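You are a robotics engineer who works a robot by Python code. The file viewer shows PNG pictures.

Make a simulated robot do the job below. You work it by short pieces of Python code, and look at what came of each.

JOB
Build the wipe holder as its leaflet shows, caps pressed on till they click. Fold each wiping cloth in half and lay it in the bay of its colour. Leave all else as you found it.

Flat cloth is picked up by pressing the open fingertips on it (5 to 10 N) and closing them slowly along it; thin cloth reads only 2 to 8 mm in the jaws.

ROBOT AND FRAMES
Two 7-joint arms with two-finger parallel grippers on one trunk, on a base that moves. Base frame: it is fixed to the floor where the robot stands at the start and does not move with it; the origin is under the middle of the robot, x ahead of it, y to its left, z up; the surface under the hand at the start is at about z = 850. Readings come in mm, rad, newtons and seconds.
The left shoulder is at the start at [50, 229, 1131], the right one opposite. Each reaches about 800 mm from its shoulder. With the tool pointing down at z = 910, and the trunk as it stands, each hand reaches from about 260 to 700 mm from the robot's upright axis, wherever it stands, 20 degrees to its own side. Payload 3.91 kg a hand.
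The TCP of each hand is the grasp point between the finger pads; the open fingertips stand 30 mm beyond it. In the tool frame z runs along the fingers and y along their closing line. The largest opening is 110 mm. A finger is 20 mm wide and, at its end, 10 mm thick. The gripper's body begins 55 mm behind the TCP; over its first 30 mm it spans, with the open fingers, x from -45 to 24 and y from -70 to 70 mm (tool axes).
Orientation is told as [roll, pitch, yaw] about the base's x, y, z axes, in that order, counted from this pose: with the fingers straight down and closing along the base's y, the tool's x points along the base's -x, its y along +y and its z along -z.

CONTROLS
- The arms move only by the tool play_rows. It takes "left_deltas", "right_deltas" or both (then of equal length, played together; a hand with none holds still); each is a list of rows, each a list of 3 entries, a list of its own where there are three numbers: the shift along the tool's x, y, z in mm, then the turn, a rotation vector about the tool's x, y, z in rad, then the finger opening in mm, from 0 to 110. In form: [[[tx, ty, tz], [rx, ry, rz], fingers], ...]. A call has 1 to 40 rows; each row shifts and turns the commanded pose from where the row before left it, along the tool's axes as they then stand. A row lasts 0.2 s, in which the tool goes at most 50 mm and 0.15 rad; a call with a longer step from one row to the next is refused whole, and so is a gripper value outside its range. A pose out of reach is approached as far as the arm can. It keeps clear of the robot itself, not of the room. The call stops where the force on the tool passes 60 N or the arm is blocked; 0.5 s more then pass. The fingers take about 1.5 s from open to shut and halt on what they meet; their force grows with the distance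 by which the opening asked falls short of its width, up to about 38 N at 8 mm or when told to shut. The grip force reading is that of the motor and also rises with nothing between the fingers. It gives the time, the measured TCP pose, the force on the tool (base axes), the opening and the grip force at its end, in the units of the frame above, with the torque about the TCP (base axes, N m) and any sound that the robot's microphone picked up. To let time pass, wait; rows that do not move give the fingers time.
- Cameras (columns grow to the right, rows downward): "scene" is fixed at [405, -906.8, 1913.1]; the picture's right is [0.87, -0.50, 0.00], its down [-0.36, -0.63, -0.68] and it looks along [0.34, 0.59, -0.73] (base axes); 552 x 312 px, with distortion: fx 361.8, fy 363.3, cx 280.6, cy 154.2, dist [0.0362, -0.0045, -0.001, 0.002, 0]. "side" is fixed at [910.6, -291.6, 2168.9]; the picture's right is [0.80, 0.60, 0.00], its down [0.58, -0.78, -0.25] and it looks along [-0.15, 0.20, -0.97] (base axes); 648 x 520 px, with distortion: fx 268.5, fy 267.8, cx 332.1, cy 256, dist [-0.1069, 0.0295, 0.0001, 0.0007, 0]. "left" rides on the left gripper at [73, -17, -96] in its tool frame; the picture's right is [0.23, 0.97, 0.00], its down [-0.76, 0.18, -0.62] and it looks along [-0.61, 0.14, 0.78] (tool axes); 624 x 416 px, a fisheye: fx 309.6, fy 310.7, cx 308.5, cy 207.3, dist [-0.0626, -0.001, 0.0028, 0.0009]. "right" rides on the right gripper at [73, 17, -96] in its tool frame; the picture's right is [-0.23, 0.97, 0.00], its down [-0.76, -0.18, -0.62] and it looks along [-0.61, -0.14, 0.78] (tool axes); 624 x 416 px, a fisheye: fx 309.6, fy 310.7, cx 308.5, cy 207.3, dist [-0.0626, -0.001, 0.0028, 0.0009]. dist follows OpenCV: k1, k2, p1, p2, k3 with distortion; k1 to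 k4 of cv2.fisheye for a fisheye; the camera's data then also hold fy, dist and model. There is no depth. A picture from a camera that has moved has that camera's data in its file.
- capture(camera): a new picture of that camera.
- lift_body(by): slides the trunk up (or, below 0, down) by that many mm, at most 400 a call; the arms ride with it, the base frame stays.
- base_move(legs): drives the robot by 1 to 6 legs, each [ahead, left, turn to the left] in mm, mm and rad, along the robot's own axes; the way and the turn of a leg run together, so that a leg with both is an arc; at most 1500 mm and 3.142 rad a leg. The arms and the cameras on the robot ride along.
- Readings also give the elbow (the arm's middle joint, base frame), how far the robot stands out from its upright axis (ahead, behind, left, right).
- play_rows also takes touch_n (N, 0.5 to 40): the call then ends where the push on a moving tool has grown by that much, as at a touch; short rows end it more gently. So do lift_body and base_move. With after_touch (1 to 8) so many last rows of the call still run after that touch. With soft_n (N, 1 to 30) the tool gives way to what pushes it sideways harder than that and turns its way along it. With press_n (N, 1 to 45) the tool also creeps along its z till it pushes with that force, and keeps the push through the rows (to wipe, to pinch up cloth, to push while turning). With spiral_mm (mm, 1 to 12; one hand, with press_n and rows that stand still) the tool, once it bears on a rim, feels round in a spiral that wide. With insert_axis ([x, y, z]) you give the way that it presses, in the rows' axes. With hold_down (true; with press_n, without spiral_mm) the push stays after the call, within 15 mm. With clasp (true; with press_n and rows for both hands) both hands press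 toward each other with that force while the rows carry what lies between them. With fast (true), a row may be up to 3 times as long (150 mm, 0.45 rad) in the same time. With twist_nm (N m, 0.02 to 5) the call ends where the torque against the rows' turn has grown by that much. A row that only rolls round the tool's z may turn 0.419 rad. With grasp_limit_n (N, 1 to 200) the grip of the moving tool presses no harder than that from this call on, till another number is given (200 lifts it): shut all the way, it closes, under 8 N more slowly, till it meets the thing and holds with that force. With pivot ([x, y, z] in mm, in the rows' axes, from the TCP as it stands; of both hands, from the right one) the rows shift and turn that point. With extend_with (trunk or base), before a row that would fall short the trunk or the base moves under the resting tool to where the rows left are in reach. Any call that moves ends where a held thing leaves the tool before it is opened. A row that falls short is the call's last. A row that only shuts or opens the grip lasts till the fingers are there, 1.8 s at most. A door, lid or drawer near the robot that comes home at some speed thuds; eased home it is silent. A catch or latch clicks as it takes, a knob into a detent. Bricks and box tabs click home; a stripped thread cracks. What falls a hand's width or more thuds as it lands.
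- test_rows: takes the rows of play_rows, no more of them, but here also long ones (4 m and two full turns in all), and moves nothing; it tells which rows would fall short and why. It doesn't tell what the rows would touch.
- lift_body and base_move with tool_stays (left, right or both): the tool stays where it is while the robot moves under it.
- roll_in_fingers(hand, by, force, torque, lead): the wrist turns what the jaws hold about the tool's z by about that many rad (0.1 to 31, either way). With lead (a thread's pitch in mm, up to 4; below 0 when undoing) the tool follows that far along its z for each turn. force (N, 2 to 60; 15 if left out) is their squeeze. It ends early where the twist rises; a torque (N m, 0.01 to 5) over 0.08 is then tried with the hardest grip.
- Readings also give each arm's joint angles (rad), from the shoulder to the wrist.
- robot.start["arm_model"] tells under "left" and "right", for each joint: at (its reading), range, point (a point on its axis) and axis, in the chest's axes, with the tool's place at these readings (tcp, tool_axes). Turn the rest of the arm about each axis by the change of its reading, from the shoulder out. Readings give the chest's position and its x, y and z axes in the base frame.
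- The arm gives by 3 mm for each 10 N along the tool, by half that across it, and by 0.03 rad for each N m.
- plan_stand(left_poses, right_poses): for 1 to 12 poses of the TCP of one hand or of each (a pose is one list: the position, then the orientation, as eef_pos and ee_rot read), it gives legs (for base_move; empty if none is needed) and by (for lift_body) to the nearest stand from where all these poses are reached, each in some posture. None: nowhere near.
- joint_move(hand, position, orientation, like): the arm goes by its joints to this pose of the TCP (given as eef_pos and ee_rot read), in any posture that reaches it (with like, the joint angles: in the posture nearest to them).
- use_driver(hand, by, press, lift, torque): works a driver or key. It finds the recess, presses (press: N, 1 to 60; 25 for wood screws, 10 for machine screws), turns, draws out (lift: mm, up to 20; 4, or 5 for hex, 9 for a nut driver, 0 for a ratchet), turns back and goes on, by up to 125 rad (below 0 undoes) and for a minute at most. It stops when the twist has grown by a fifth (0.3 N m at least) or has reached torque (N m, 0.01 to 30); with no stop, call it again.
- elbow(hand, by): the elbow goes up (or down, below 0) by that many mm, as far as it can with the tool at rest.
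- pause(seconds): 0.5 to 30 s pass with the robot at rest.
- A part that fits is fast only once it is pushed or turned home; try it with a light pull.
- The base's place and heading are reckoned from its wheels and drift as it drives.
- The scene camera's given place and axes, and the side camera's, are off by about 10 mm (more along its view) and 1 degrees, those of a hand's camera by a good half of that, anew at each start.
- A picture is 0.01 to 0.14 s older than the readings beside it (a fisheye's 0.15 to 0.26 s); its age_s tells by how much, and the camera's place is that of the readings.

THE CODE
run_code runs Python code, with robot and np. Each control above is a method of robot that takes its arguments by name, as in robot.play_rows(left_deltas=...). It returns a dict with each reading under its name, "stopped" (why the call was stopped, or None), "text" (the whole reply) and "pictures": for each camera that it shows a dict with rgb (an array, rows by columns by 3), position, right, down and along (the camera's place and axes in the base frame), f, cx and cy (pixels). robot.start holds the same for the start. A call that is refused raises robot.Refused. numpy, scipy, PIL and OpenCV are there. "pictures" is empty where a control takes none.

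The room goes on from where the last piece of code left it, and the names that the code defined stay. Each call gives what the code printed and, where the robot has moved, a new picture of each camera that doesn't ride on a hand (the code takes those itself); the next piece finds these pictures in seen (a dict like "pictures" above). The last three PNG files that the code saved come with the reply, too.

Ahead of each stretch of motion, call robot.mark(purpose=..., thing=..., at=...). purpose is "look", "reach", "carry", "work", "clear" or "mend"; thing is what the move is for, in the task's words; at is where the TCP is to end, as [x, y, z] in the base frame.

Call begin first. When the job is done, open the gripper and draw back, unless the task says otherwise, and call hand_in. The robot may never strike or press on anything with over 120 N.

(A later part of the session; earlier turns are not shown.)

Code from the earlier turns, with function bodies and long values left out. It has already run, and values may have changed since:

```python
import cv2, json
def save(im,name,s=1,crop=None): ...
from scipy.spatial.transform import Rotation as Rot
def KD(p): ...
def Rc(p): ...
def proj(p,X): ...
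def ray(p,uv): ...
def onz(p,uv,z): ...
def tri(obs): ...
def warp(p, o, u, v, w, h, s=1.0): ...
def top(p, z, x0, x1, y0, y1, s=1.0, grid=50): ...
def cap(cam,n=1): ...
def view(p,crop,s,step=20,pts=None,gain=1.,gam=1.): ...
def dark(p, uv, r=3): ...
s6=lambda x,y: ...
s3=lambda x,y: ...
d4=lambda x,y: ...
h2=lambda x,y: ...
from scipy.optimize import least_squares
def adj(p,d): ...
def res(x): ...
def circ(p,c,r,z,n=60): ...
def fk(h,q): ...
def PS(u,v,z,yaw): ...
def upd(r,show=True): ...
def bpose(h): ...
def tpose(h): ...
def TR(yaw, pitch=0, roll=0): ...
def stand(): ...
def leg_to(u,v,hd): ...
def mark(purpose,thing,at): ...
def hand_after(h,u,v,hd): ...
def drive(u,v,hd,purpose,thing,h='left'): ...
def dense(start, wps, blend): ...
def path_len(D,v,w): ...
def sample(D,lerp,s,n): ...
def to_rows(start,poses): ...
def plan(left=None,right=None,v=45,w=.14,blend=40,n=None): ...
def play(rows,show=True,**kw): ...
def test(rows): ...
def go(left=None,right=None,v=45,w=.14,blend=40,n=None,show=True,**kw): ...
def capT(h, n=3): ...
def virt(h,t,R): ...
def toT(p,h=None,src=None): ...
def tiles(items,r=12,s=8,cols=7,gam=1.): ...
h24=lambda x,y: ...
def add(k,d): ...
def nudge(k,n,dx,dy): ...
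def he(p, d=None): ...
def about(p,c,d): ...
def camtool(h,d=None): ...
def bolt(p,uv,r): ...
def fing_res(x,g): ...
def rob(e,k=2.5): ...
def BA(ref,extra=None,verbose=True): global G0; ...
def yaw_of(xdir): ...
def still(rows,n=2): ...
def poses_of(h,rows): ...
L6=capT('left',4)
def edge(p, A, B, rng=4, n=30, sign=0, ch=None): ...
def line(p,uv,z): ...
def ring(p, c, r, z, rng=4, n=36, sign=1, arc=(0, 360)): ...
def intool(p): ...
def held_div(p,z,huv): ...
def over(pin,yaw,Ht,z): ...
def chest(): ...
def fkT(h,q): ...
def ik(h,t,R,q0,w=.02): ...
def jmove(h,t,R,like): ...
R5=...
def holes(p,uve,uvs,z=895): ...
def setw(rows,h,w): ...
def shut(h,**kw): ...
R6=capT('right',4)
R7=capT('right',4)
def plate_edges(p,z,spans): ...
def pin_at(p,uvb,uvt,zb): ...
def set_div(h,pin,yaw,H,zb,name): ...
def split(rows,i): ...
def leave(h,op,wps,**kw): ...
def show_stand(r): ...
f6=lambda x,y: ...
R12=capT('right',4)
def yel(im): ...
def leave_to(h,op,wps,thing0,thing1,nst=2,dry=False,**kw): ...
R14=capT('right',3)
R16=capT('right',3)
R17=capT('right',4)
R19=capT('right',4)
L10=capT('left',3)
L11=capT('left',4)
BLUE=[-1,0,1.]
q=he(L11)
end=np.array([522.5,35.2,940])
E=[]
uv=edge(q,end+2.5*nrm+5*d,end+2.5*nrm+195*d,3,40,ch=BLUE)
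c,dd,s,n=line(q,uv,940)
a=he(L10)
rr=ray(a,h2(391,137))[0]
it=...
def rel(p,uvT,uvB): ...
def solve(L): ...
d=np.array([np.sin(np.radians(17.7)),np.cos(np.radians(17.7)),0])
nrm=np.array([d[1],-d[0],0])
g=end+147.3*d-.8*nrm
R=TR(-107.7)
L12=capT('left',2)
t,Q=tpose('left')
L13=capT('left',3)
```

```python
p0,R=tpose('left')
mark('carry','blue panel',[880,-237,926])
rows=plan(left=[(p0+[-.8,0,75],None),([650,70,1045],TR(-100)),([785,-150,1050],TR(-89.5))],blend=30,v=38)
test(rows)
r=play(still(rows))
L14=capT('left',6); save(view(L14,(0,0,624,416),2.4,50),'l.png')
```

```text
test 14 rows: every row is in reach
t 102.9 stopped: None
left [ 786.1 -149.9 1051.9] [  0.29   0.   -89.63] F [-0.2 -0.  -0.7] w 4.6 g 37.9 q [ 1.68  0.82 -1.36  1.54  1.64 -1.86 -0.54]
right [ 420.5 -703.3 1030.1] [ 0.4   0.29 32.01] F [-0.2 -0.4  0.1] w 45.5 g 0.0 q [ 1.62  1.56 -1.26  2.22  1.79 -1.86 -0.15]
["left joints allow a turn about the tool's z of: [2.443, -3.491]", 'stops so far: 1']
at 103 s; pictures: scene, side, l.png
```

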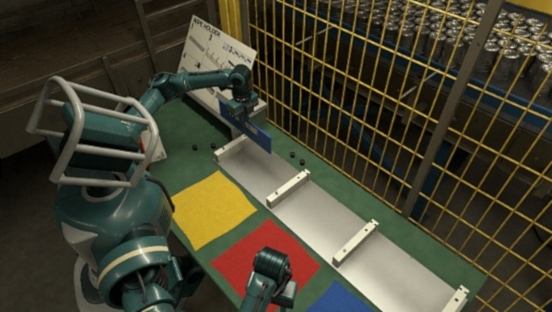

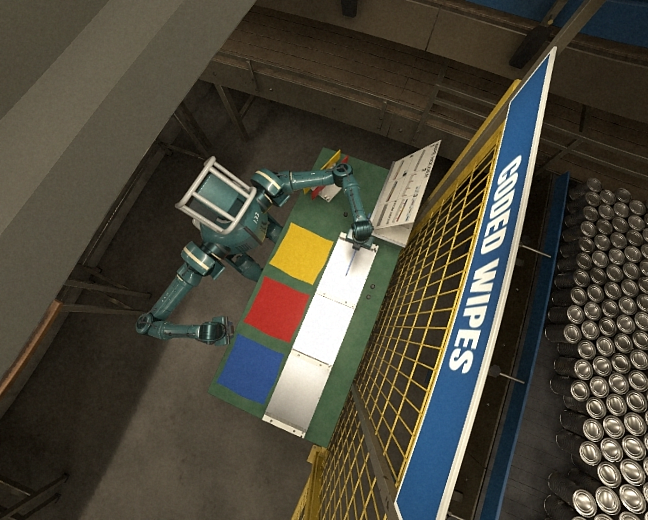

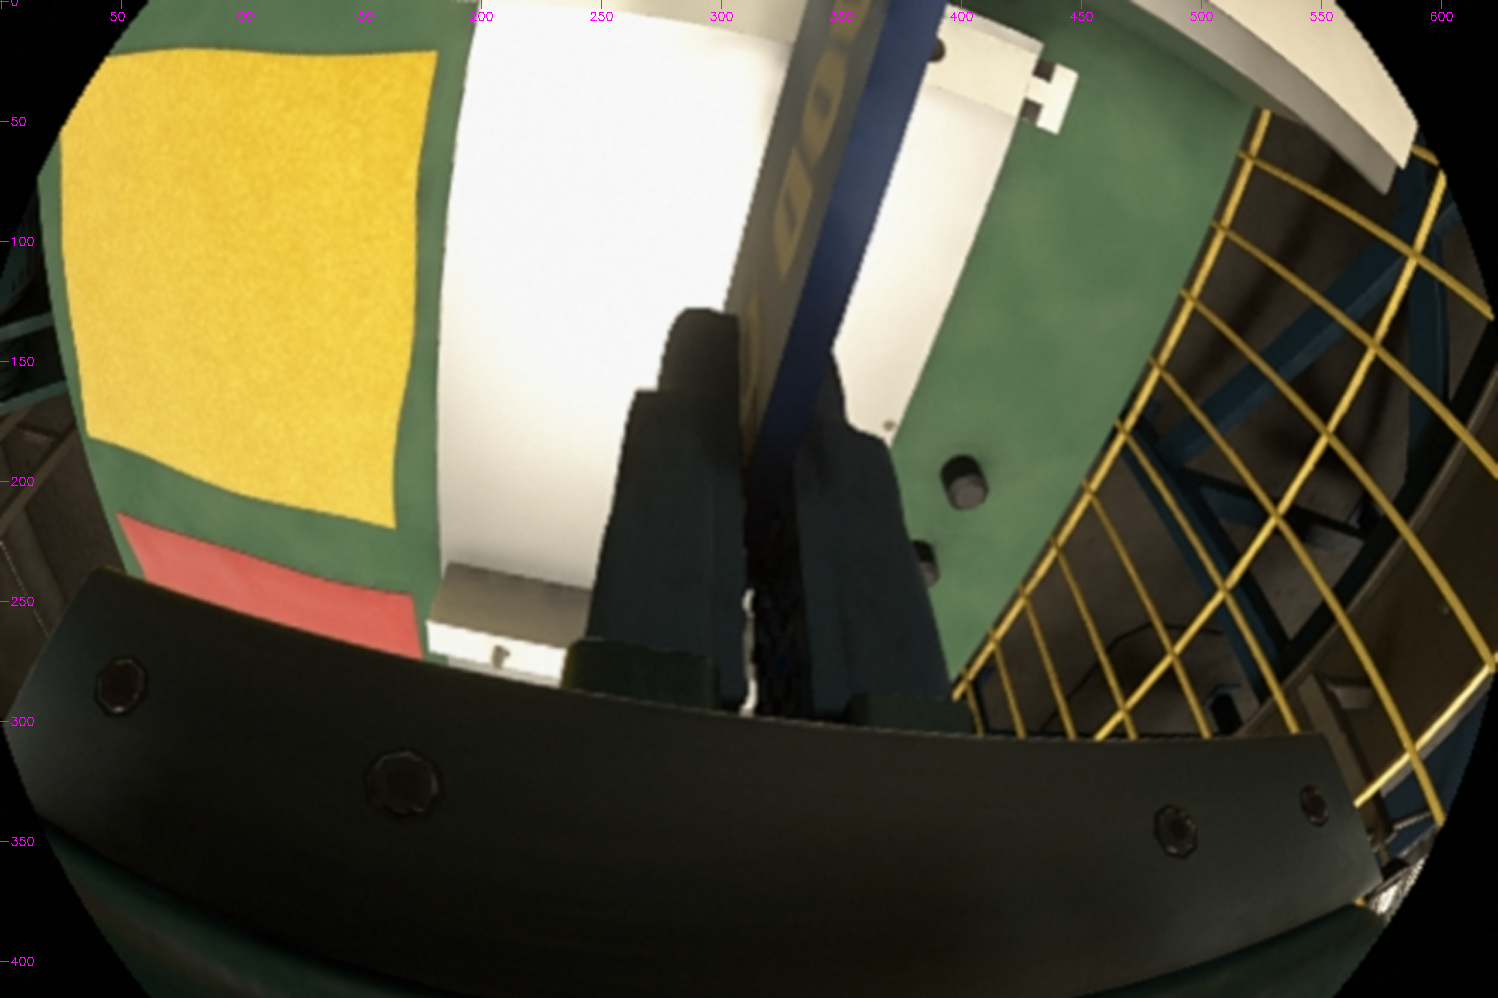

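```python
# plate frame: a from the front edge, b to the left from pin 1, z up from the plate's top
MP=dict(W=210.,ap=45.,pitch=305.,fe=39.5,sl=37.5,be=49.5,hw=12.,pip=205.,hp=56.,bl=22.)
for i in range(1,5): MP.update({f'da{i}':0.,f'db{i}':0.,f'ps{i}':0.})
MSD=dict(W=2,ap=2,pitch=3,fe=2,sl=2,be=2,hw=.3,pip=3,hp=1.5,bl=3)
for i in range(1,5): MSD.update({f'da{i}':.9,f'db{i}':.9,f'ps{i}':.012})
def dpt(m,i,s,y,z):
    # s along the divider from its front hole
    c,sn=np.cos(m[f'ps{i}']),np.sin(m[f'ps{i}']); s=s-55
    return np.array([m['ap']+55+m[f'da{i}']+c*s-sn*y,-(i-1)*m['pitch']+m[f'db{i}']+sn*s+c*y,z])
def feat(m,n):
    k=n.split(':')
    if k[0]=='front': return np.array([[0,float(k[1]),0],[0,float(k[2]),0]])
    if k[0]=='back': return np.array([[m['W'],float(k[1]),0],[m['W'],float(k[2]),0]])
    if k[0]=='pip': return np.array([m['pip'],-(int(k[1])-.5)*m['pitch'],0])
    i=int(k[1]); hw=m['hw']
    if k[0]=='T': return np.array([m['ap'],-(i-1)*m['pitch'],m['hp']])
    if k[0]=='B': return np.array([m['ap'],-(i-1)*m['pitch'],0])
    if k[0]=='b': return np.array([m['ap']+110,-(i-1)*m['pitch'],0])
    if k[0]=='hs': return dpt(m,i,110,0,45)
    if k[0]=='he': return dpt(m,i,0,0,45)
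    if k[0] in('L','R'): y=hw if k[0]=='L' else -hw; return np.array([dpt(m,i,float(k[2]),y,45),dpt(m,i,float(k[3]),y,45)])
    if k[0]=='F': return np.array([dpt(m,i,-m['fe'],-8,45),dpt(m,i,-m['fe'],8,45)])
    if k[0]=='E': return np.array([dpt(m,i,110+m['be'],-8,45),dpt(m,i,110+m['be'],8,45)])
    if k[0]=='sL': return dpt(m,i,110+m['sl'],8,45)
    if k[0]=='sR': return dpt(m,i,110+m['sl'],-8,45)
    if k[0] in('gL','gR'): y=hw if k[0]=='gL' else -hw; return np.array([dpt(m,i,110+m['sl'],y,5),dpt(m,i,110+m['sl'],y,40)])
def pcam(p,T):
    # T = pose of the plate in the told frame (xyz, rotvec); returns the camera in the plate frame
    q=he(p); M=Rot.from_rotvec(T[3:]).as_matrix(); q['position']=(q['position']-T[:3])@M; q['right'],q['down'],q['along']=Rc(q)@M; return q
def overlay(p,T,m,divs=(1,2,3,4),crop=(0,0,624,416),s=2.4,gam=1.):
    q=pcam(p,T); im=view(p,crop,s,50,gam=gam)
    def pl(A,B,col):
        uv=(proj(q,np.linspace(A,B,40))-crop[:2]+.5)*s-.5; cv2.polylines(im,[np.int32(uv*16)],False,col,1,cv2.LINE_AA,4)
    pl([0,22,0],[0,-937,0],(255,0,255)); pl([m['W'],22,0],[m['W'],-937,0],(255,0,255))
    for i in divs:
        c=[dpt(m,i,a,y,45) for a,y in((-m['fe'],-12),(-m['fe'],12),(110+m['be'],12),(110+m['be'],-12))]
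        for j in range(4): pl(c[j],c[(j+1)%4],(255,0,0))
        for n in('hs','sL','sR','T'):
            u=(proj(q,feat(m,f'{n}:{i}'))[0]-crop[:2]+.5)*s-.5; cv2.drawMarker(im,tuple(np.int32(u.round())),(0,255,255),cv2.MARKER_CROSS,7,1)
    return im
VW={}
def T0(a0,v1,z,yaw): return np.array([a0,v1,z,0,0,np.radians(yaw)])
VW['L14']=dict(p=L14,T=T0(677.5,-83,855.5,.5))
VW['R12']=dict(p=R12,T=T0(681.5,-82.5,853.5,.65))
VW['R16']=dict(p=R16,T=T0(681.5,-78,853.5,.65))
VW['R19']=dict(p=R19,T=T0(680.5,-86,853.5,.65))
save(overlay(L14,VW['L14']['T'],MP),'a.png'); save(overlay(R12,VW['R12']['T'],MP,(2,)),'b.png'); save(overlay(R16,VW['R16']['T'],MP,(2,)),'c.png')
```

```text
at 103 s; pictures: a.png, b.png, c.png
```

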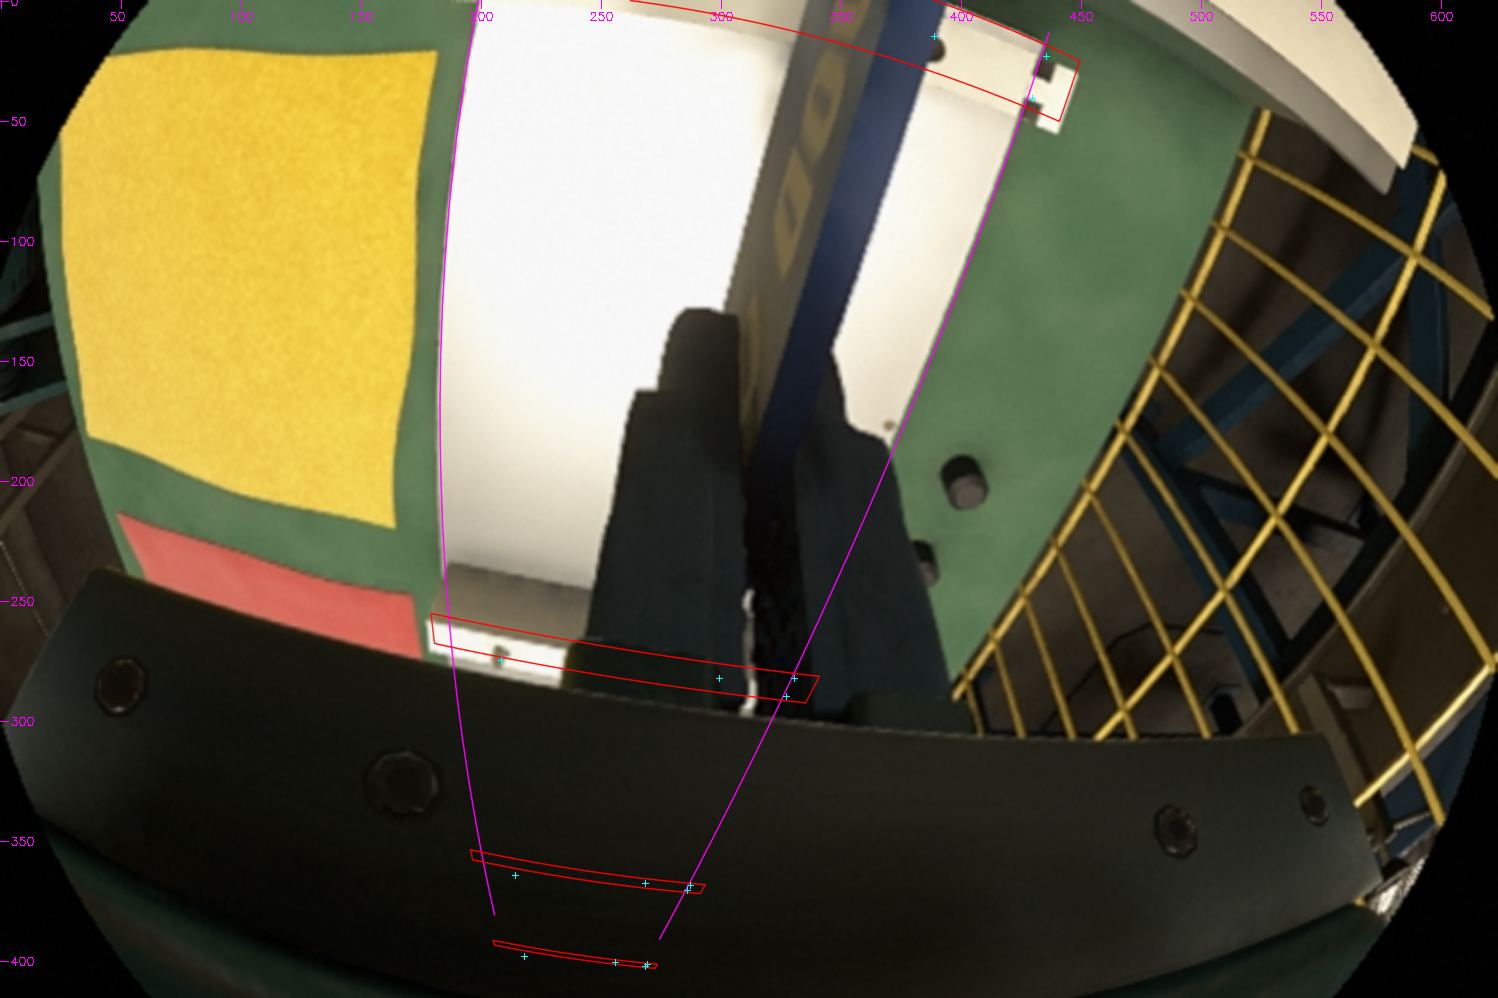

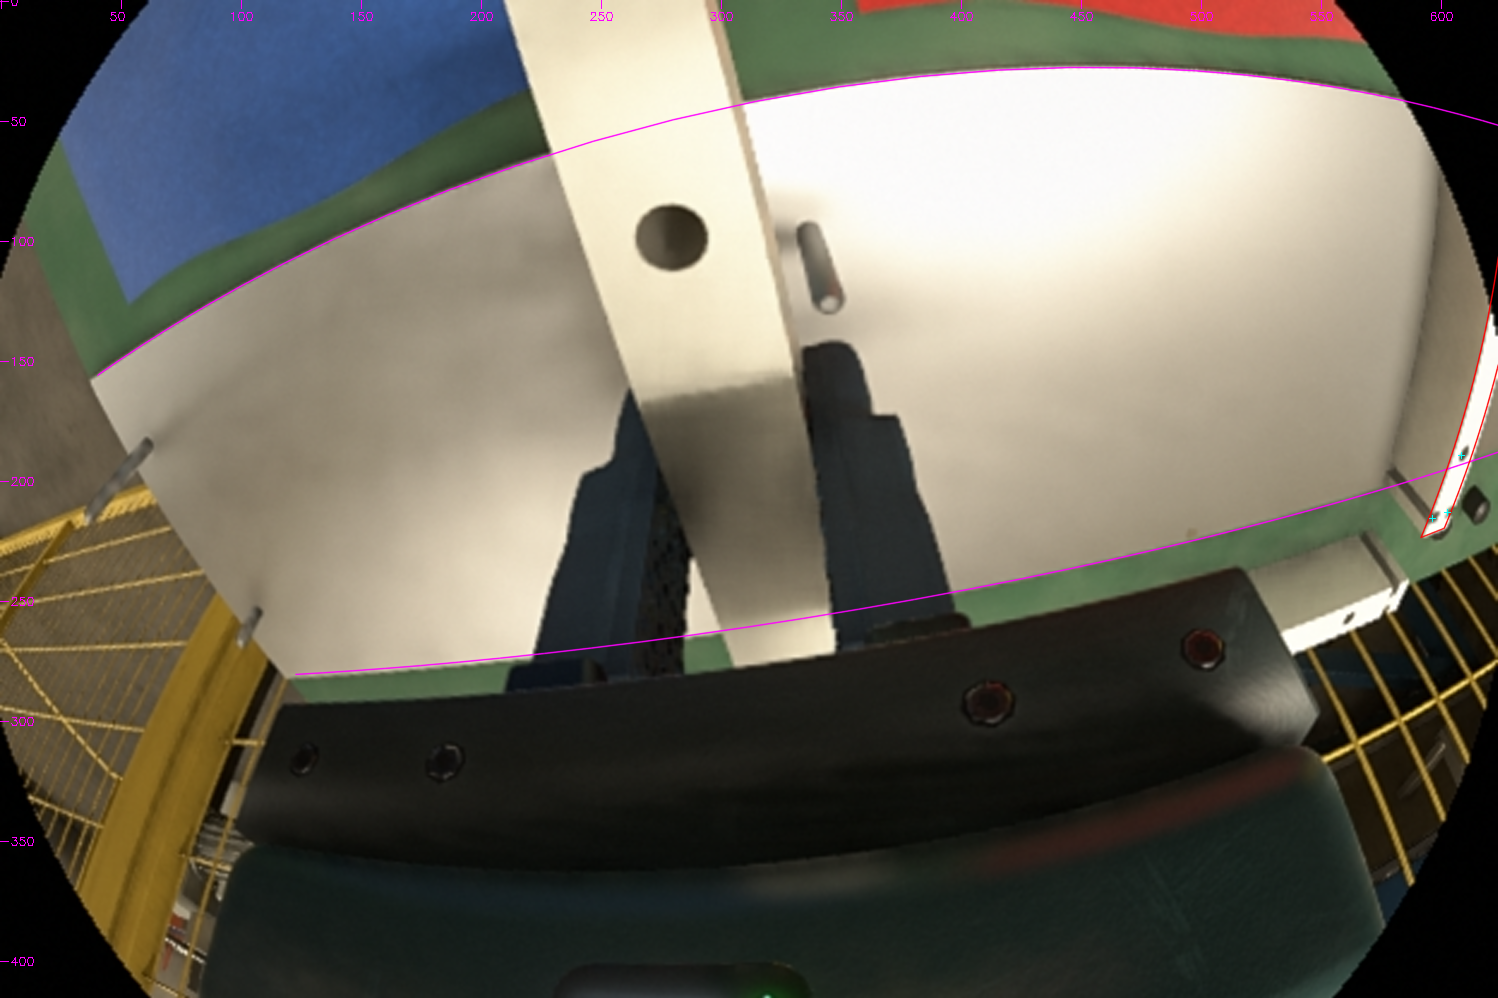

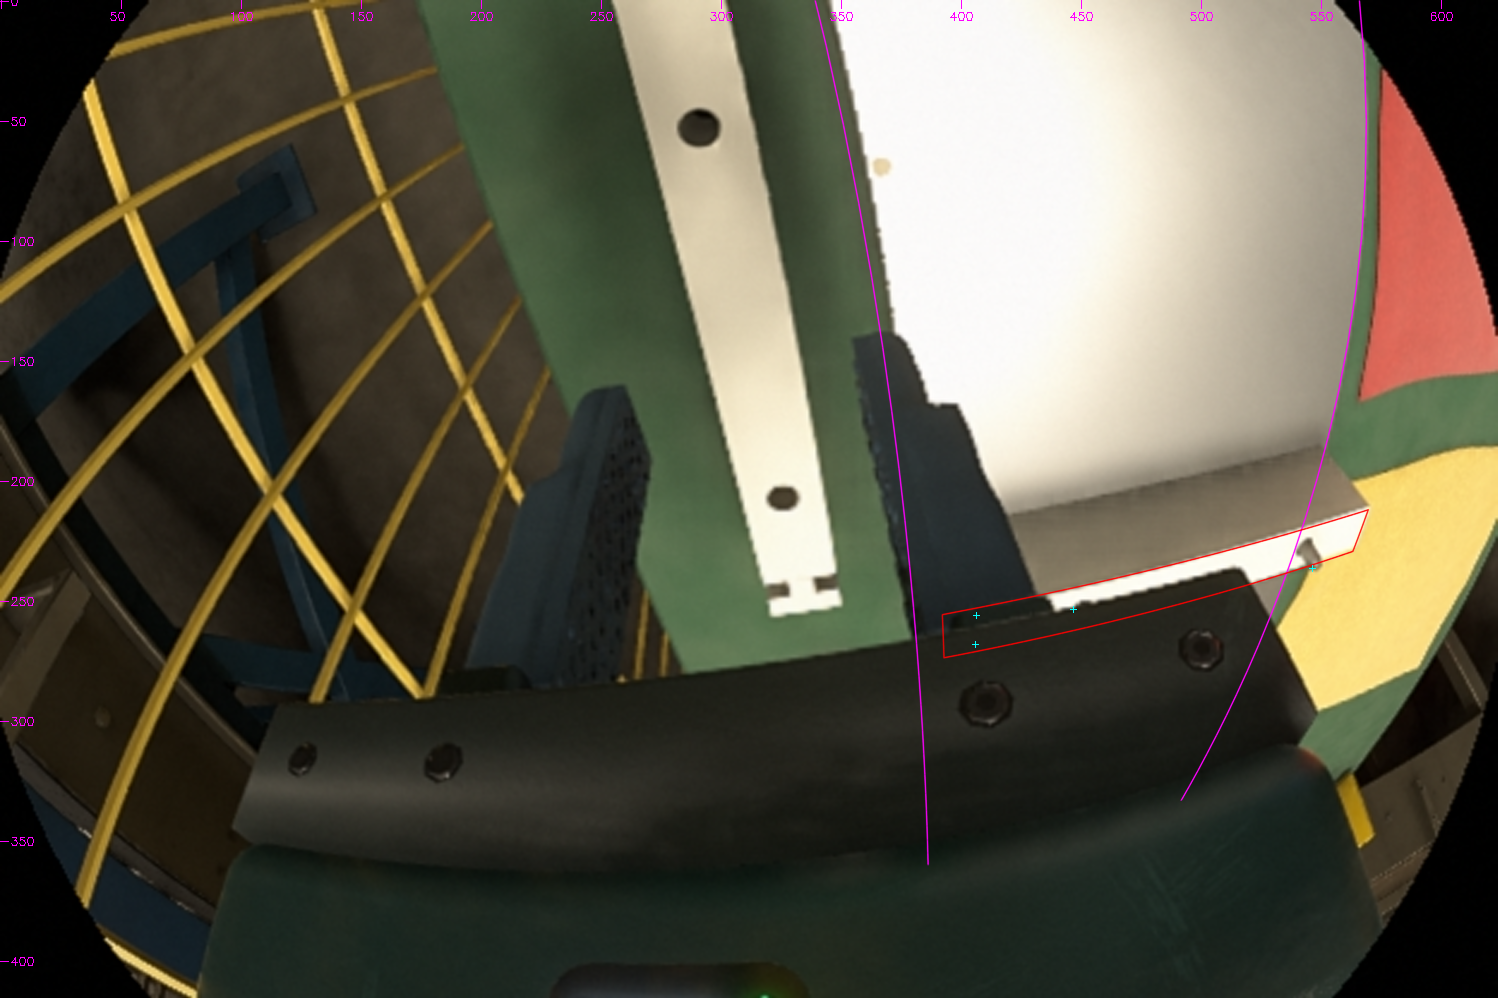

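```python
VW['R7']=dict(p=R7,T=T0(681.5,-82,852.5,.55)); VW['R14']=dict(p=R14,T=T0(681.5,-76,853.5,.65)); VW['R17']=dict(p=R17,T=T0(680.5,-86,853.5,.65))
VW['L10']=dict(p=L10,T=T0(677.5,-84,855.5,.5)); VW['L6']=dict(p=L6,T=T0(677.4,-85.2,855.5,.3))
dk=dark
VW['L14']['pts']={'sL:1':dk(L14,h24(1044,71),4),'sR:1':dk(L14,h24(1031,110),3),'pip:1':dk(L14,h24(889,425),3)}
VW['R12']['pts']={'B:3':(336.4,96.7),'T:3':(345.2,126.1),'B:4':(61.2,183.9),'b:4':(107,254.2),'hs:2':dk(R12,h24(1464,453),3),'pip:2':dk(R12,h24(1191,533),3)}
VW['R7']['pts']={'B:2':(338.3,93.5),'T:2':(347.5,121.8),'B:3':h24(153,445),'b:3':h24(262,612),'hs:1':dk(R7,h24(1471,441),3),'pip:1':dk(R7,h24(1187,528),3)}
VW['R14']['pts']={'pip:2':dk(R14,h24(907,110),5),'hs:2':dk(R14,h24(1107,571),5)}
VW['R16']['pts']={'pip:2':dk(R16,h24(881,166),5)}
VW['R17']['pts']={'B:4':(333.3,95.0),'T:4':(342.4,125.6),'hs:3':dk(R17,h24(1465,450),3),'pip:3':dk(R17,h24(1204,528),3)}
VW['R19']['pts']={'hs:3':dk(R19,h24(1376,371),3),'pip:3':dk(R19,h24(1063,436),3),'T:4':h24(564,120),'sL:4':dk(R19,h24(699,528),4),'he:4':h24(569,115)}
VW['L10']['pts']={'hs:1':dk(L10,h2(1098,298),3),'sL:1':dk(L10,h2(1146,283),2),'sR:1':dk(L10,h2(1141,305),2),'pip:1':dk(L10,h2(1063,455),2)}
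VW['L6']['pts']={'B:1':(268.3,73.9),'T:1':(257.9,96.7),'b:2':h24(48,370),'pip:1':dk(L6,h24(255,491),3)}
save(tiles([(k+' '+n,v['p'],uv) for k,v in VW.items() for n,uv in v['pts'].items()],10,8,9,1.3),'a.png')
```

```text
at 103 s; pictures: a.png
```

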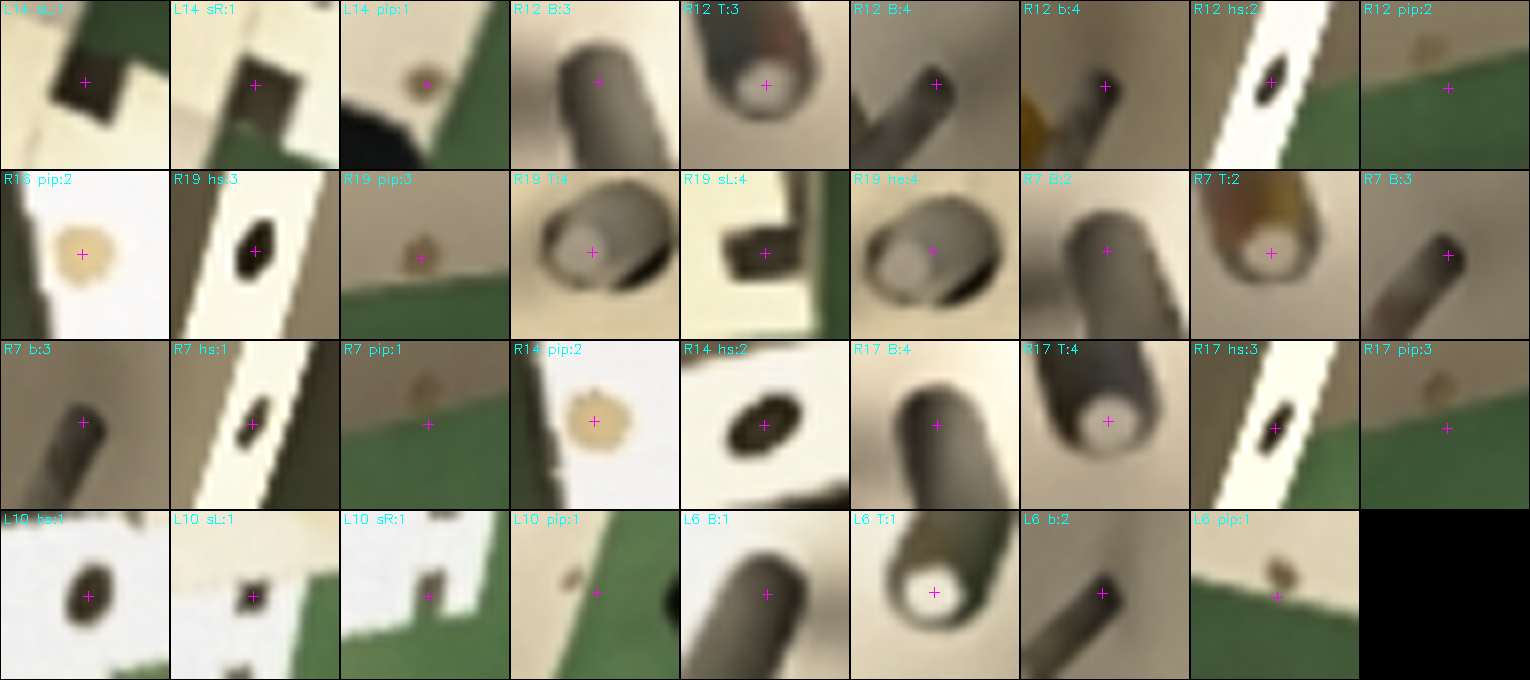

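```python
def nz(k,n,dx,dy): VW[k]['pts'][n]=np.array(VW[k]['pts'][n],float)+np.array([dx,dy])/8.
nz('L14','sL:1',6,2); nz('L14','sR:1',7,12); nz('L14','pip:1',-3,0); nz('R12','pip:2',-21,-38); nz('R16','pip:2',3,0); nz('R14','pip:2',4,0); nz('R19','pip:3',0,-3); nz('R19','T:4',-13,-1); nz('R19','he:4',8,0)
nz('R7','pip:1',-3,-31); nz('R17','pip:3',-8,-38); nz('L10','pip:1',-25,-13); nz('L6','pip:1',5,-21); nz('R7','B:3',-3,2); nz('R12','B:4',-2,4); nz('R12','b:4',-3,2); nz('R7','b:3',0,2); nz('L6','b:2',0,4); nz('L10','sR:1',1,-3); nz('R19','sL:4',-2,0)
VW['L14']['ln']=['front:-20:-280','back:-30:-140','E:1','F:2','L:2:-35:-10','L:2:10:30','R:2:-35:-10']
VW['R12']['ln']=['front:-595:-375','front:-925:-700','back:-545:-340','back:-920:-720','R:2:40:135','L:2:60:135']
VW['R7']['ln']=['front:-290:-70','front:-620:-400','back:-240:-35','back:-700:-420','R:1:50:135']
VW['R14']['ln']=['front:-440:-335','back:-480:-400','F:2','R:2:-35:120','L:2:-35:-12']
VW['R16']['ln']=['front:-440:-335','back:-505:-420','F:2','R:2:-35:115','L:2:-35:-12']
VW['R17']['ln']=['front:-900:-680','back:-850:-645','R:3:50:135','L:3:60:135']
VW['R19']['ln']=['back:-895:-835','back:-770:-635','E:4','E:3','L:4:-25:135','R:4:-25:60','R:3:20:135','L:3:20:135']
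VW['L10']['ln']=['back:-290:-50','E:1','F:1','L:1:-30:100','front:15:-30']
VW['L6']['ln']=['front:-220:0','back:-300:-50']
def grab(v,rng=3):
    q=pcam(v['p'],v['T']); v['ed']={}
    for n in v['ln']:
        A,B=feat(MP,n); L_=np.linalg.norm(np.diff(proj(q,[A,B]),axis=0)); uv=edge(q,A,B,rng,int(np.clip(L_/6,4,16)))
        if len(uv)>=2: v['ed'][n]=uv
def vres(v,T,m,lines=True):
    q=pcam(v['p'],T); r=[]
    for n,uv in v['pts'].items(): r.append((proj(q,feat(m,n))[0]-uv)/.3)
    if lines:
        for n,uv in v['ed'].items():
            A,B=feat(m,n); nn=np.cross(A-q['position'],B-q['position']); nn/=np.linalg.norm(nn)
            e=ray(q,uv)@nn*310; r.append(rob(e/.25,1.5)*min(1,np.sqrt(3/len(e))))
    r.append([(T[2]-855)/4,T[3]/.01,T[4]/.01,(T[5]-.01)/.015,(T[0]-679)/30,(T[1]+83)/30])
    return np.concatenate(r)
MP0=dict(MP)
def fit(keys,free,lines=True,verbose=True):
    def un(x):
        m=dict(MP); m.update(zip(free,x[:len(free)])); return m,x[len(free):].reshape(-1,6)
    def f(x):
        m,Ts=un(x); return np.concatenate([vres(VW[k],T,m,lines) for k,T in zip(keys,Ts)]+[[(m[n]-MP0[n])/MSD[n] for n in free]])
    s=least_squares(f,np.r_[[MP[n] for n in free],np.concatenate([VW[k]['T'] for k in keys])],x_scale='jac',max_nfev=30)
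    m,Ts=un(s.x); MP.update(m); cov=np.linalg.inv(s.jac.T@s.jac); sd=np.sqrt(np.diag(cov))
    for k,T in zip(keys,Ts): VW[k]['T']=T.copy()
    if verbose:
        print('cost',round(s.cost,1),{n:(round(float(m[n]),3 if n[:2]=='ps' else 2),round(float(e),3)) for n,e in zip(free,sd)})
        for k in keys:
            v=VW[k]; q=pcam(v['p'],v['T']); o={}
            for n,uv in v['pts'].items(): o[n]=np.round(proj(q,feat(MP,n))[0]-uv,1).tolist()
            if lines:
                for n,uv in v['ed'].items():
                    A,B=feat(MP,n); nn=np.cross(A-q['position'],B-q['position']); e=ray(q,uv)@nn/np.linalg.norm(nn)*310; o[n]=(round(float(np.median(e)),2),round(float(e.std()),2))
            print(k,v['T'][:3].round(1),np.degrees(v['T'][3:]).round(2),o)
ALL=[n for n in MP if n!='bl']
fit(list(VW),[],False,False)
for v in VW.values(): grab(v,5)
fit(list(VW),[],True,False)
for v in VW.values(): grab(v,2.5)
fit(list(VW),ALL)
```

```text
cost 596.1 {'W': (207.19, 0.399), 'ap': (43.75, 0.172), 'pitch': (305.14, 0.612), 'fe': (38.48, 0.439), 'sl': (36.67, 0.324), 'be': (48.11, 0.308), 'hw': (11.89, 0.068), 'pip': (203.03, 0.398), 'hp': (56.54, 0.443), 'da1': (-0.5, 0.346), 'db1': (0.7, 0.523), 'ps1': (-0.001, 0.004), 'da2': (-0.55, 0.341), 'db2': (0.23, 0.446), 'ps2': (0.007, 0.004), 'da3': (2.5, 0.428), 'db3': (-6.99, 0.556), 'ps3': (-0.037, 0.006), 'da4': (0.5, 0.252), 'db4': (-1.14, 0.204), 'ps4': (-0.017, 0.002)}
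L14 [674.3 -81.3 868.8] [-0.12 -1.35 -1.67] {'sL:1': [0.5, -1.3], 'sR:1': [-0.5, 0.4], 'pip:1': [-2.1, 0.0], 'front:-20:-280': (0.93, 1.28), 'back:-30:-140': (-0.03, 0.86), 'E:1': (-0.32, 0.24), 'F:2': (-0.29, 0.66), 'L:2:-35:-10': (0.6, 0.72), 'L:2:10:30': (-0.18, 1.53), 'R:2:-35:-10': (-0.8, 0.32)}
R12 [681.5 -83.  851.8] [-0.51 -0.09  0.58] {'B:3': [-0.0, -0.3], 'T:3': [-0.0, 0.2], 'B:4': [0.1, 0.1], 'b:4': [0.5, -0.1], 'hs:2': [0.3, -0.4], 'pip:2': [-0.3, 0.5], 'front:-595:-375': (-0.05, 0.06), 'front:-925:-700': (0.16, 0.09), 'back:-545:-340': (-0.01, 0.06), 'back:-920:-720': (-0.16, 0.79), 'R:2:40:135': (0.21, 0.04), 'L:2:60:135': (-0.25, 0.04)}
R16 [675.8 -77.2 849.9] [-0.27 -0.01  1.13] {'pip:2': [-0.3, 0.0], 'front:-440:-335': (-0.04, 0.13), 'back:-505:-420': (0.04, 0.16), 'F:2': (0.05, 0.03), 'R:2:-35:115': (0.07, 0.16), 'L:2:-35:-12': (-0.06, 0.12)}
R19 [659.4 -85.  867. ] [ 0.65 -0.05  2.01] {'hs:3': [0.3, -0.2], 'pip:3': [-1.8, 0.1], 'T:4': [0.5, -0.2], 'sL:4': [-0.0, 0.5], 'he:4': [-0.0, -0.1], 'back:-895:-835': (-0.55, 0.21), 'back:-770:-635': (0.45, 0.26), 'E:4': (0.11, 0.12), 'E:3': (0.05, 0.15), 'L:4:-25:135': (-0.13, 0.2), 'R:4:-25:60': (0.14, 0.11), 'R:3:20:135': (-0.07, 0.1), 'L:3:20:135': (0.25, 0.11)}
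R7 [683.  -83.1 852.5] [-0.63 -0.18  0.32] {'B:2': [-0.6, 0.1], 'T:2': [-0.7, 0.5], 'B:3': [-0.5, -0.4], 'b:3': [0.3, -0.0], 'hs:1': [-0.8, 0.1], 'pip:1': [4.1, -1.0], 'front:-290:-70': (-0.45, 0.18), 'front:-620:-400': (0.25, 0.18), 'back:-240:-35': (-0.15, 0.11), 'back:-700:-420': (-0.01, 0.67), 'R:1:50:135': (-0.7, 0.15)}
R14 [678.2 -75.1 849.1] [-0.45  0.12  0.8 ] {'pip:2': [-0.3, -0.0], 'hs:2': [0.1, -0.1], 'front:-440:-335': (-0.03, 0.15), 'back:-480:-400': (0.09, 0.25), 'F:2': (-0.0, 0.05), 'R:2:-35:120': (0.12, 0.13), 'L:2:-35:-12': (-0.07, 0.44)}
R17 [660.  -87.6 853.7] [-0.14 -0.18  2.01] {'B:4': [1.2, 0.5], 'T:4': [-0.3, -0.1], 'hs:3': [0.1, 0.1], 'pip:3': [-1.6, 0.5], 'front:-900:-680': (2.2, 1.47), 'back:-850:-645': (0.23, 0.3), 'R:3:50:135': (-0.05, 0.1), 'L:3:60:135': (0.13, 0.06)}
L10 [669.7 -75.7 870.9] [-0.8   0.7  -0.32] {'hs:1': [0.5, 0.4], 'sL:1': [0.4, -1.0], 'sR:1': [-0.1, 1.1], 'pip:1': [0.3, -0.4], 'back:-290:-50': (0.02, 0.33), 'E:1': (0.22, 0.13), 'F:1': (1.12, 1.48), 'L:1:-30:100': (-0.0, 0.14), 'front:15:-30': (0.42, 1.11)}
L6 [678.6 -85.6 855.7] [-0.89 -0.65 -0.51] {'B:1': [-1.2, 0.1], 'T:1': [-0.0, -0.1], 'b:2': [-1.6, -1.3], 'pip:1': [3.1, 0.8], 'front:-220:0': (0.68, 0.67), 'back:-300:-50': (-0.18, 0.14)}
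at 103 s; pictures: none, as the robot has not moved
```

```python
_feat=feat
def feat(m,n):
    k=n.split(':')
    if k[0]=='pip': return np.array([m['pip'],-(int(k[1])-.5)*m['pitch']+m['pb'+k[1]],0])
    return _feat(m,n)
MP.update(MP0)
for i in(1,2,3): MP['pb%d'%i]=MP0['pb%d'%i]=(i-2)*8.; MSD['pb%d'%i]=8
for k,T in dict(L14=T0(677.5,-86,855.5,.5),R12=T0(681.5,-82.5,853.5,.65),R16=T0(679,-78,852,.65),R19=T0(680.5,-86,853.5,.65),R7=T0(681.5,-82,852.5,.55),R14=T0(679,-76,852,.65),R17=T0(680.5,-86,853.5,.65),L10=T0(677.5,-84,855.5,.5),L6=T0(677.4,-85.2,855.5,.3)).items(): VW[k]['T']=T
ALL=[n for n in MP if n!='bl']
for v in VW.values(): grab(v,6)
fit(list(VW),['pb1','pb2','pb3','pip'],True,False)
for v in VW.values(): grab(v,3)
fit(list(VW),ALL,True,False)
for v in VW.values(): grab(v,2)
fit(list(VW),ALL)
```

```text
cost 54.8 {'W': (207.78, 0.39), 'ap': (44.08, 0.168), 'pitch': (307.22, 0.622), 'fe': (39.07, 0.403), 'sl': (37.77, 0.318), 'be': (49.86, 0.303), 'hw': (12.11, 0.064), 'pip': (203.43, 0.391), 'hp': (56.43, 0.442), 'da1': (0.52, 0.321), 'db1': (0.37, 0.548), 'ps1': (0.005, 0.004), 'da2': (0.24, 0.326), 'db2': (-0.24, 0.504), 'ps2': (0.005, 0.004), 'da3': (0.27, 0.389), 'db3': (-0.53, 0.651), 'ps3': (-0.009, 0.006), 'da4': (0.47, 0.248), 'db4': (0.42, 0.219), 'ps4': (0.0, 0.002), 'pb1': (-7.75, 0.339), 'pb2': (0.15, 0.45), 'pb3': (7.48, 0.439)}
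L14 [678.4 -86.6 855. ] [-0.15 -0.48 -0.12] {'sL:1': [-0.1, -0.3], 'sR:1': [-0.1, 0.3], 'pip:1': [0.0, -0.3], 'front:-20:-280': (-0.03, 0.19), 'back:-30:-140': (-0.01, 0.09), 'E:1': (-0.04, 0.05), 'F:2': (0.02, 0.09), 'L:2:-35:-10': (-0.17, 0.11), 'L:2:10:30': (-0.08, 0.11), 'R:2:-35:-10': (0.22, 0.04)}
R12 [681.7 -78.8 850.8] [-0.49 -0.2   0.59] {'B:3': [0.0, -0.1], 'T:3': [-0.1, 0.1], 'B:4': [0.1, 0.2], 'b:4': [0.1, -0.2], 'hs:2': [0.2, -0.1], 'pip:2': [0.2, 0.2], 'front:-595:-375': (0.0, 0.08), 'front:-925:-700': (0.09, 0.1), 'back:-545:-340': (0.03, 0.09), 'back:-920:-720': (-0.02, 0.48), 'R:2:40:135': (0.12, 0.04), 'L:2:60:135': (-0.17, 0.05)}
R16 [674.7 -74.5 850.1] [-0.18 -0.16  1.2 ] {'pip:2': [-0.0, -0.0], 'front:-440:-335': (0.05, 0.14), 'back:-505:-420': (0.0, 0.19), 'F:2': (0.02, 0.05), 'R:2:-35:115': (0.05, 0.09), 'L:2:-35:-12': (-0.01, 0.1)}
R19 [676.7 -78.9 853.8] [-0.1   0.17  0.9 ] {'hs:3': [0.2, -0.1], 'pip:3': [0.1, -0.0], 'T:4': [0.0, 0.1], 'sL:4': [-0.3, 0.2], 'he:4': [0.0, -0.1], 'back:-895:-835': (0.08, 0.36), 'back:-770:-635': (-0.11, 0.12), 'E:4': (0.02, 0.0), 'E:3': (0.0, 0.04), 'L:4:-25:135': (0.12, 0.15), 'R:4:-25:60': (-0.07, 0.1), 'R:3:20:135': (-0.04, 0.09), 'L:3:20:135': (-0.01, 0.06)}
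R7 [682.3 -80.6 851.9] [-0.56 -0.29  0.44] {'B:2': [0.0, -0.0], 'T:2': [-0.0, -0.0], 'B:3': [-0.2, -0.0], 'b:3': [0.4, -0.0], 'hs:1': [0.0, 0.0], 'pip:1': [-0.2, -0.1], 'front:-290:-70': (0.04, 0.13), 'front:-620:-400': (-0.02, 0.09), 'back:-240:-35': (-0.08, 0.1), 'back:-700:-420': (-0.09, 0.33), 'R:1:50:135': (0.04, 0.11)}
R14 [677.  -72.3 849.4] [-0.31 -0.06  0.87] {'pip:2': [0.0, -0.0], 'hs:2': [-0.0, 0.1], 'front:-440:-335': (0.07, 0.2), 'back:-480:-400': (0.04, 0.21), 'F:2': (-0.05, 0.1), 'R:2:-35:120': (-0.07, 0.08), 'L:2:-35:-12': (-0.01, 0.35)}
R17 [679.9 -80.6 843.6] [-0.81  0.33  0.7 ] {'B:4': [0.3, -0.0], 'T:4': [-0.2, -0.1], 'hs:3': [0.0, 0.1], 'pip:3': [-0.1, 0.0], 'front:-900:-680': (-0.06, 0.15), 'back:-850:-645': (0.02, 0.12), 'R:3:50:135': (0.11, 0.03), 'L:3:60:135': (-0.02, 0.05)}
L10 [678.5 -83.  857.4] [ 0.09 -0.78  0.27] {'hs:1': [0.1, 0.2], 'sL:1': [0.2, -0.8], 'sR:1': [-0.1, 0.6], 'pip:1': [0.1, 0.1], 'back:-290:-50': (0.05, 0.13), 'E:1': (0.01, 0.1), 'F:1': (-0.05, 0.13), 'L:1:-30:100': (0.01, 0.12), 'front:15:-30': (0.02, 0.2)}
L6 [677.7 -85.5 856.7] [-0.4  -0.17  0.24] {'B:1': [-0.2, -0.2], 'T:1': [0.1, 0.1], 'b:2': [0.3, -0.1], 'pip:1': [-0.0, -0.1], 'front:-220:0': (0.01, 0.08), 'back:-300:-50': (-0.09, 0.08)}
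at 103 s; pictures: none, as the robot has not moved
```

```python
SC=.993
def held_panel(p,zt=-10,zb=70,ch=BLUE):
    c=intool(p); out={}
    for nm,y,z,xs,ch_ in(('far top',2.5,zt,(57,18),None),('near top',-2.5,zt,(57,14),ch),('near bottom',-2.5,zb,(52,-5),None)):
        uv=edge(c,[xs[0],y,z],[xs[1],y,z],5,30,ch=ch_); a,dd,s,n=line(c,uv,z); out[nm]=(a,dd)
        print(nm,a.round(2),round(float(np.degrees(np.arctan2(-dd[1],-dd[0]))),2),round(s,2),n)
    return out
for p in(L13,L14): held_panel(p)
def slots(k,bay):
    v=VW[k]; T=v['T']; M=Rot.from_rotvec(T[3:]).as_matrix(); c=he(v['p'])['position']
    f=lambda X:c+SC*(T[:3]+M@X-c)
    return f(dpt(MP,bay,110+MP['sl'],-4,45)),f(dpt(MP,bay+1,110+MP['sl'],4,45)),M
A,B,M=slots('L14',1); print(A.round(2),B.round(2),np.linalg.norm(A-B),yaw_of(A-B))
```

```text
far top [36.56  3.23] -1.9 0.29 25
near top [34.41 -2.29] -3.3 0.41 28
near bottom [23.5  -2.47] 0.36 0.04 30
far top [40.67  3.22] 0.3 0.02 24
near top [35.95 -1.81] 0.13 0.03 29
near bottom [23.48 -2.04] 0.01 0.04 30
[869.69 -90.07 903.25] [ 868.75 -387.77  904.04] 297.7041286772874 -90.17939556881049
at 103 s; pictures: none, as the robot has not moved
```

```python
mark('carry','blue panel',[869,-239,926])
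R=TR(-90.2,0,3); t=np.array([868.7,-241.1,990])
rows=plan(left=[([845,-232,1022],TR(-90.1,0,2)),(t,R)],blend=25,v=30); test(rows)
r=play(still(rows))
L15=capT('left',6)
VW['L15']=dict(p=L15,T=VW['L14']['T'].copy(),pts={})
save(overlay(L15,VW['L15']['T'],MP,(2,)),'l.png')
```

```text
test 6 rows: every row is in reach
t 104.6 stopped: None
left [ 868.6 -241.2  990. ] [  0.11   2.86 -90.08] F [ 0.  -0.2 -1. ] w 4.6 g 38.3 q [ 1.61  0.38 -1.44  0.94  1.48 -1.74 -0.74]
right [ 420.5 -703.3 1030.1] [ 0.4   0.29 32.01] F [-0.2 -0.4  0.2] w 45.5 g 0.0 q [ 1.62  1.56 -1.26  2.22  1.79 -1.86 -0.15]
["left joints allow a turn about the tool's z of: [2.269, -3.665]", 'stops so far: 1']
at 105 s; pictures: scene, side, l.png
```

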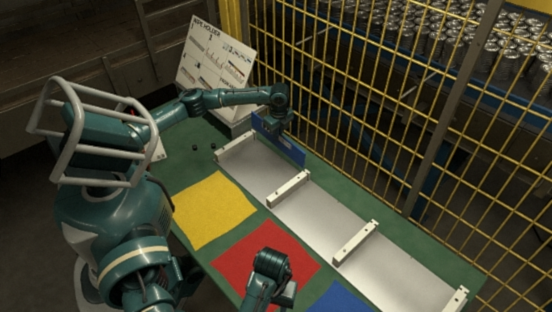

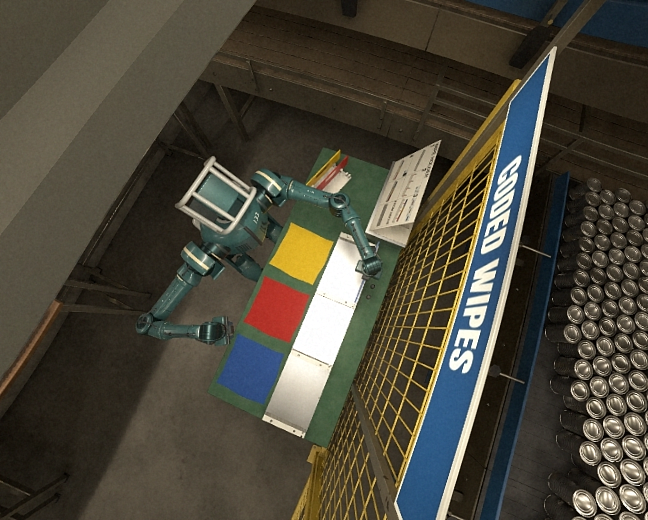

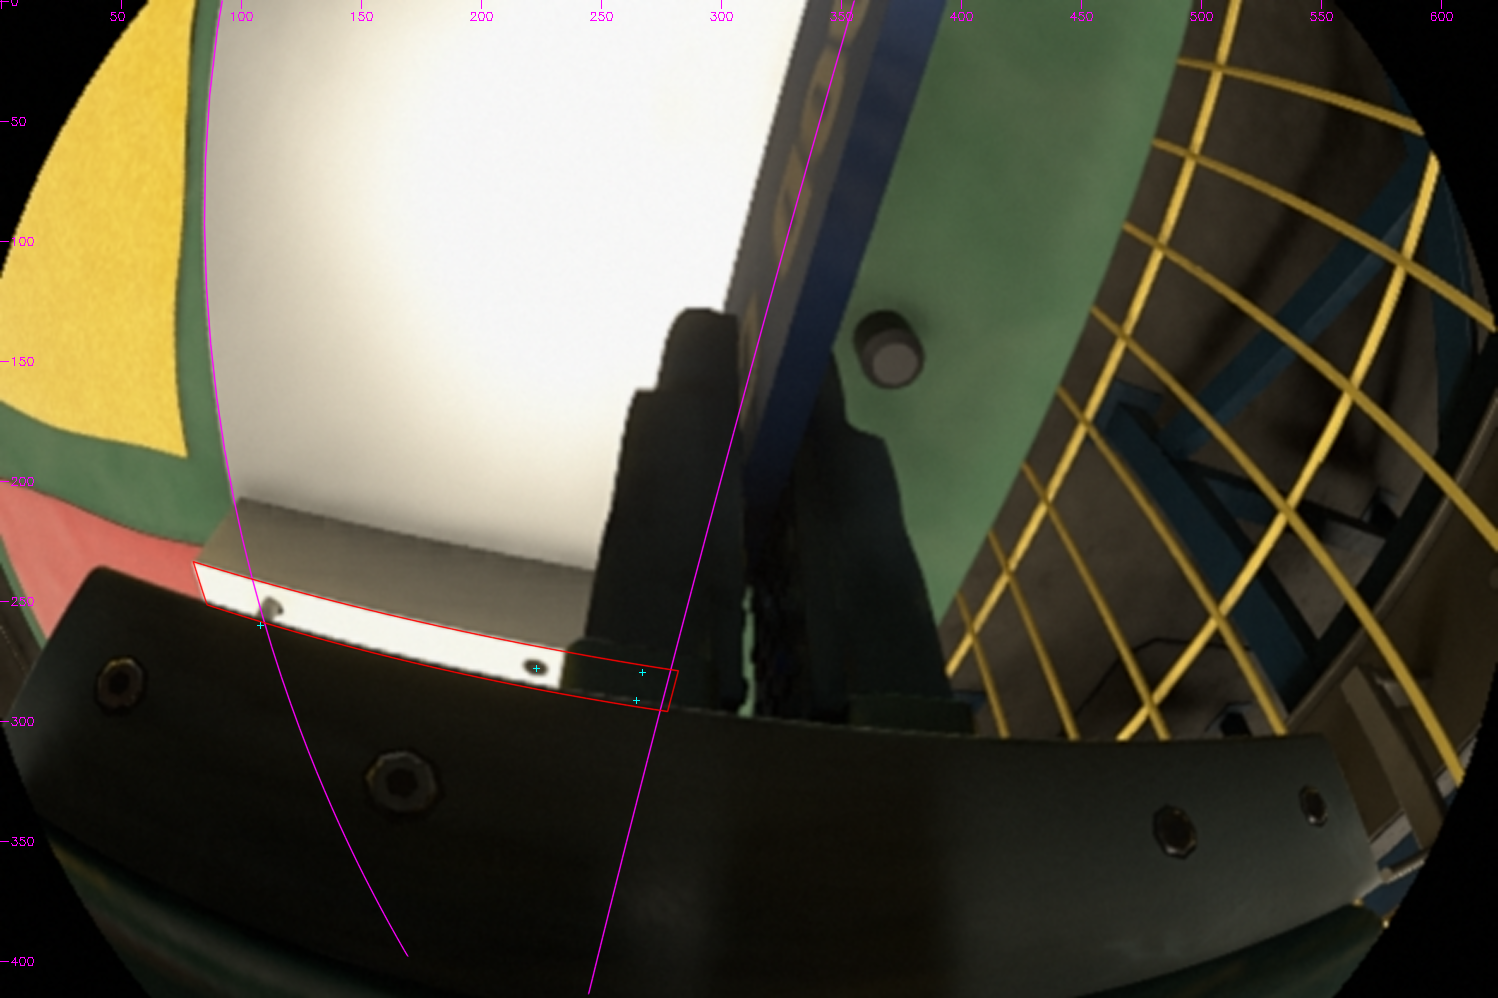

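```python
_feat2=feat
def feat(m,n):
    k=n.split(':')
    if k[0]=='tfar': return np.array([[m['ta']+m['ts']*float(b),float(b),-5.5] for b in k[1:3]])
    if k[0]=='X': return np.array([m[k[1]+'a'],m[k[1]+'b'],m[k[1]+'z']])
    return _feat2(m,n)
def newp(n,v,sd): MP[n]=MP0[n]=float(v); MSD[n]=sd
def newX(nm,k,uv,z,sdz):
    X=onz(pcam(VW[k]['p'],VW[k]['T']),[uv],z)[0]; newp(nm+'a',X[0],10); newp(nm+'b',X[1],10); newp(nm+'z',z,sdz); print(nm,X.round(1))
q=pcam(L15,VW['L15']['T']); print(onz(q,[h24(1185,5),h24(945,610)],-5.5).round(1))
newp('ta',onz(q,[h24(1185,5)],-5.5)[0,0],5); newp('ts',0,.004)
newX('c3','L15',h24(892,365),13,3); newX('yFR','L15',h24(187,458),-4,1)
VW['L15']['pts']={'hs:2':dark(L15,h24(536,667),6),'X:yFR':h24(187,458)}
VW['L14']['pts']['X:yFR']=h24(396,529)
VW['L15']['ln']=['front:-85:-280','F:2','L:2:-35:-8','L:2:10:115','tfar:-110:-400']
VW['L14']['ln'].append('tfar:-10:-400'); VW['R19']['ln'].append('tfar:-760:-560'); VW['R16']['ln'].append('tfar:-500:-400'); VW['R14']['ln'].append('tfar:-480:-380')
for k in('L14','L15','R19','R16','R14'): grab(VW[k],3)
def corners(k,xe,y0,dy,zb=70,Lp=295):
    # bottom corners of the held panel in the plate frame
    v=VW[k]; q=pcam(v['p'],v['T']); c=camtool(v['p']['hand']); out=[]
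    for x in(xe+Lp,xe):
        X=np.array([x,y0+dy*(x-30),zb]); out.append(q['position']+((X-c['position'])@Rc(c).T@Rc(q))/SC)
    return out
fit(list(VW),[n for n in MP if n!='bl'],True,False); fit(['L14','L15'],[],True,True)
hp=held_panel(L15)
cl,cr=corners('L15',-146.65,.5,np.radians(.12))
print('left corner',cl.round(2),'slot',dpt(MP,1,110+MP['sl'],-4,45).round(2)); print('right corner',cr.round(2),'slot',dpt(MP,2,110+MP['sl'],4,45).round(2))
```

```text
[[ 314.2  -27.2   -5.5]
 [ 317.3 -291.7   -5.5]]
c3 [ 247.8 -181.9   13. ]
yFR [ -29.1 -286.    -4. ]
cost 21.4 {}
L14 [678.1 -86.5 854.6] [-0.18 -0.9  -0.05] {'sL:1': [-0.1, -0.4], 'sR:1': [-0.1, 0.3], 'pip:1': [0.1, -0.0], 'X:yFR': [-0.1, 0.1], 'front:-20:-280': (-0.02, 0.18), 'back:-30:-140': (0.11, 0.07), 'E:1': (0.01, 0.04), 'F:2': (0.03, 0.11), 'L:2:-35:-10': (-0.14, 0.12), 'L:2:10:30': (-0.09, 0.11), 'R:2:-35:-10': (0.25, 0.08), 'tfar:-10:-400': (-0.14, 0.79)}
L15 [678.5 -85.8 855.9] [-0.14 -0.45 -0.17] {'hs:2': [0.1, -0.0], 'X:yFR': [0.1, -0.1], 'front:-85:-280': (0.05, 0.11), 'F:2': (0.11, 0.15), 'L:2:-35:-8': (-0.02, 0.03), 'L:2:10:115': (0.01, 0.08), 'tfar:-110:-400': (-0.11, 0.99)}
far top [39.04  3.15] 0.24 0.02 27
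near top [34.41 -1.93] 0.12 0.04 28
near bottom [24.06 -2.08] 0.06 0.03 29
left corner [192.2   -2.23  69.4 ] slot [192.52  -3.47  45.  ]
right corner [ 192.12 -298.89   53.49] slot [ 192.08 -302.12   45.  ]
at 105 s; pictures: none, as the robot has not moved
```

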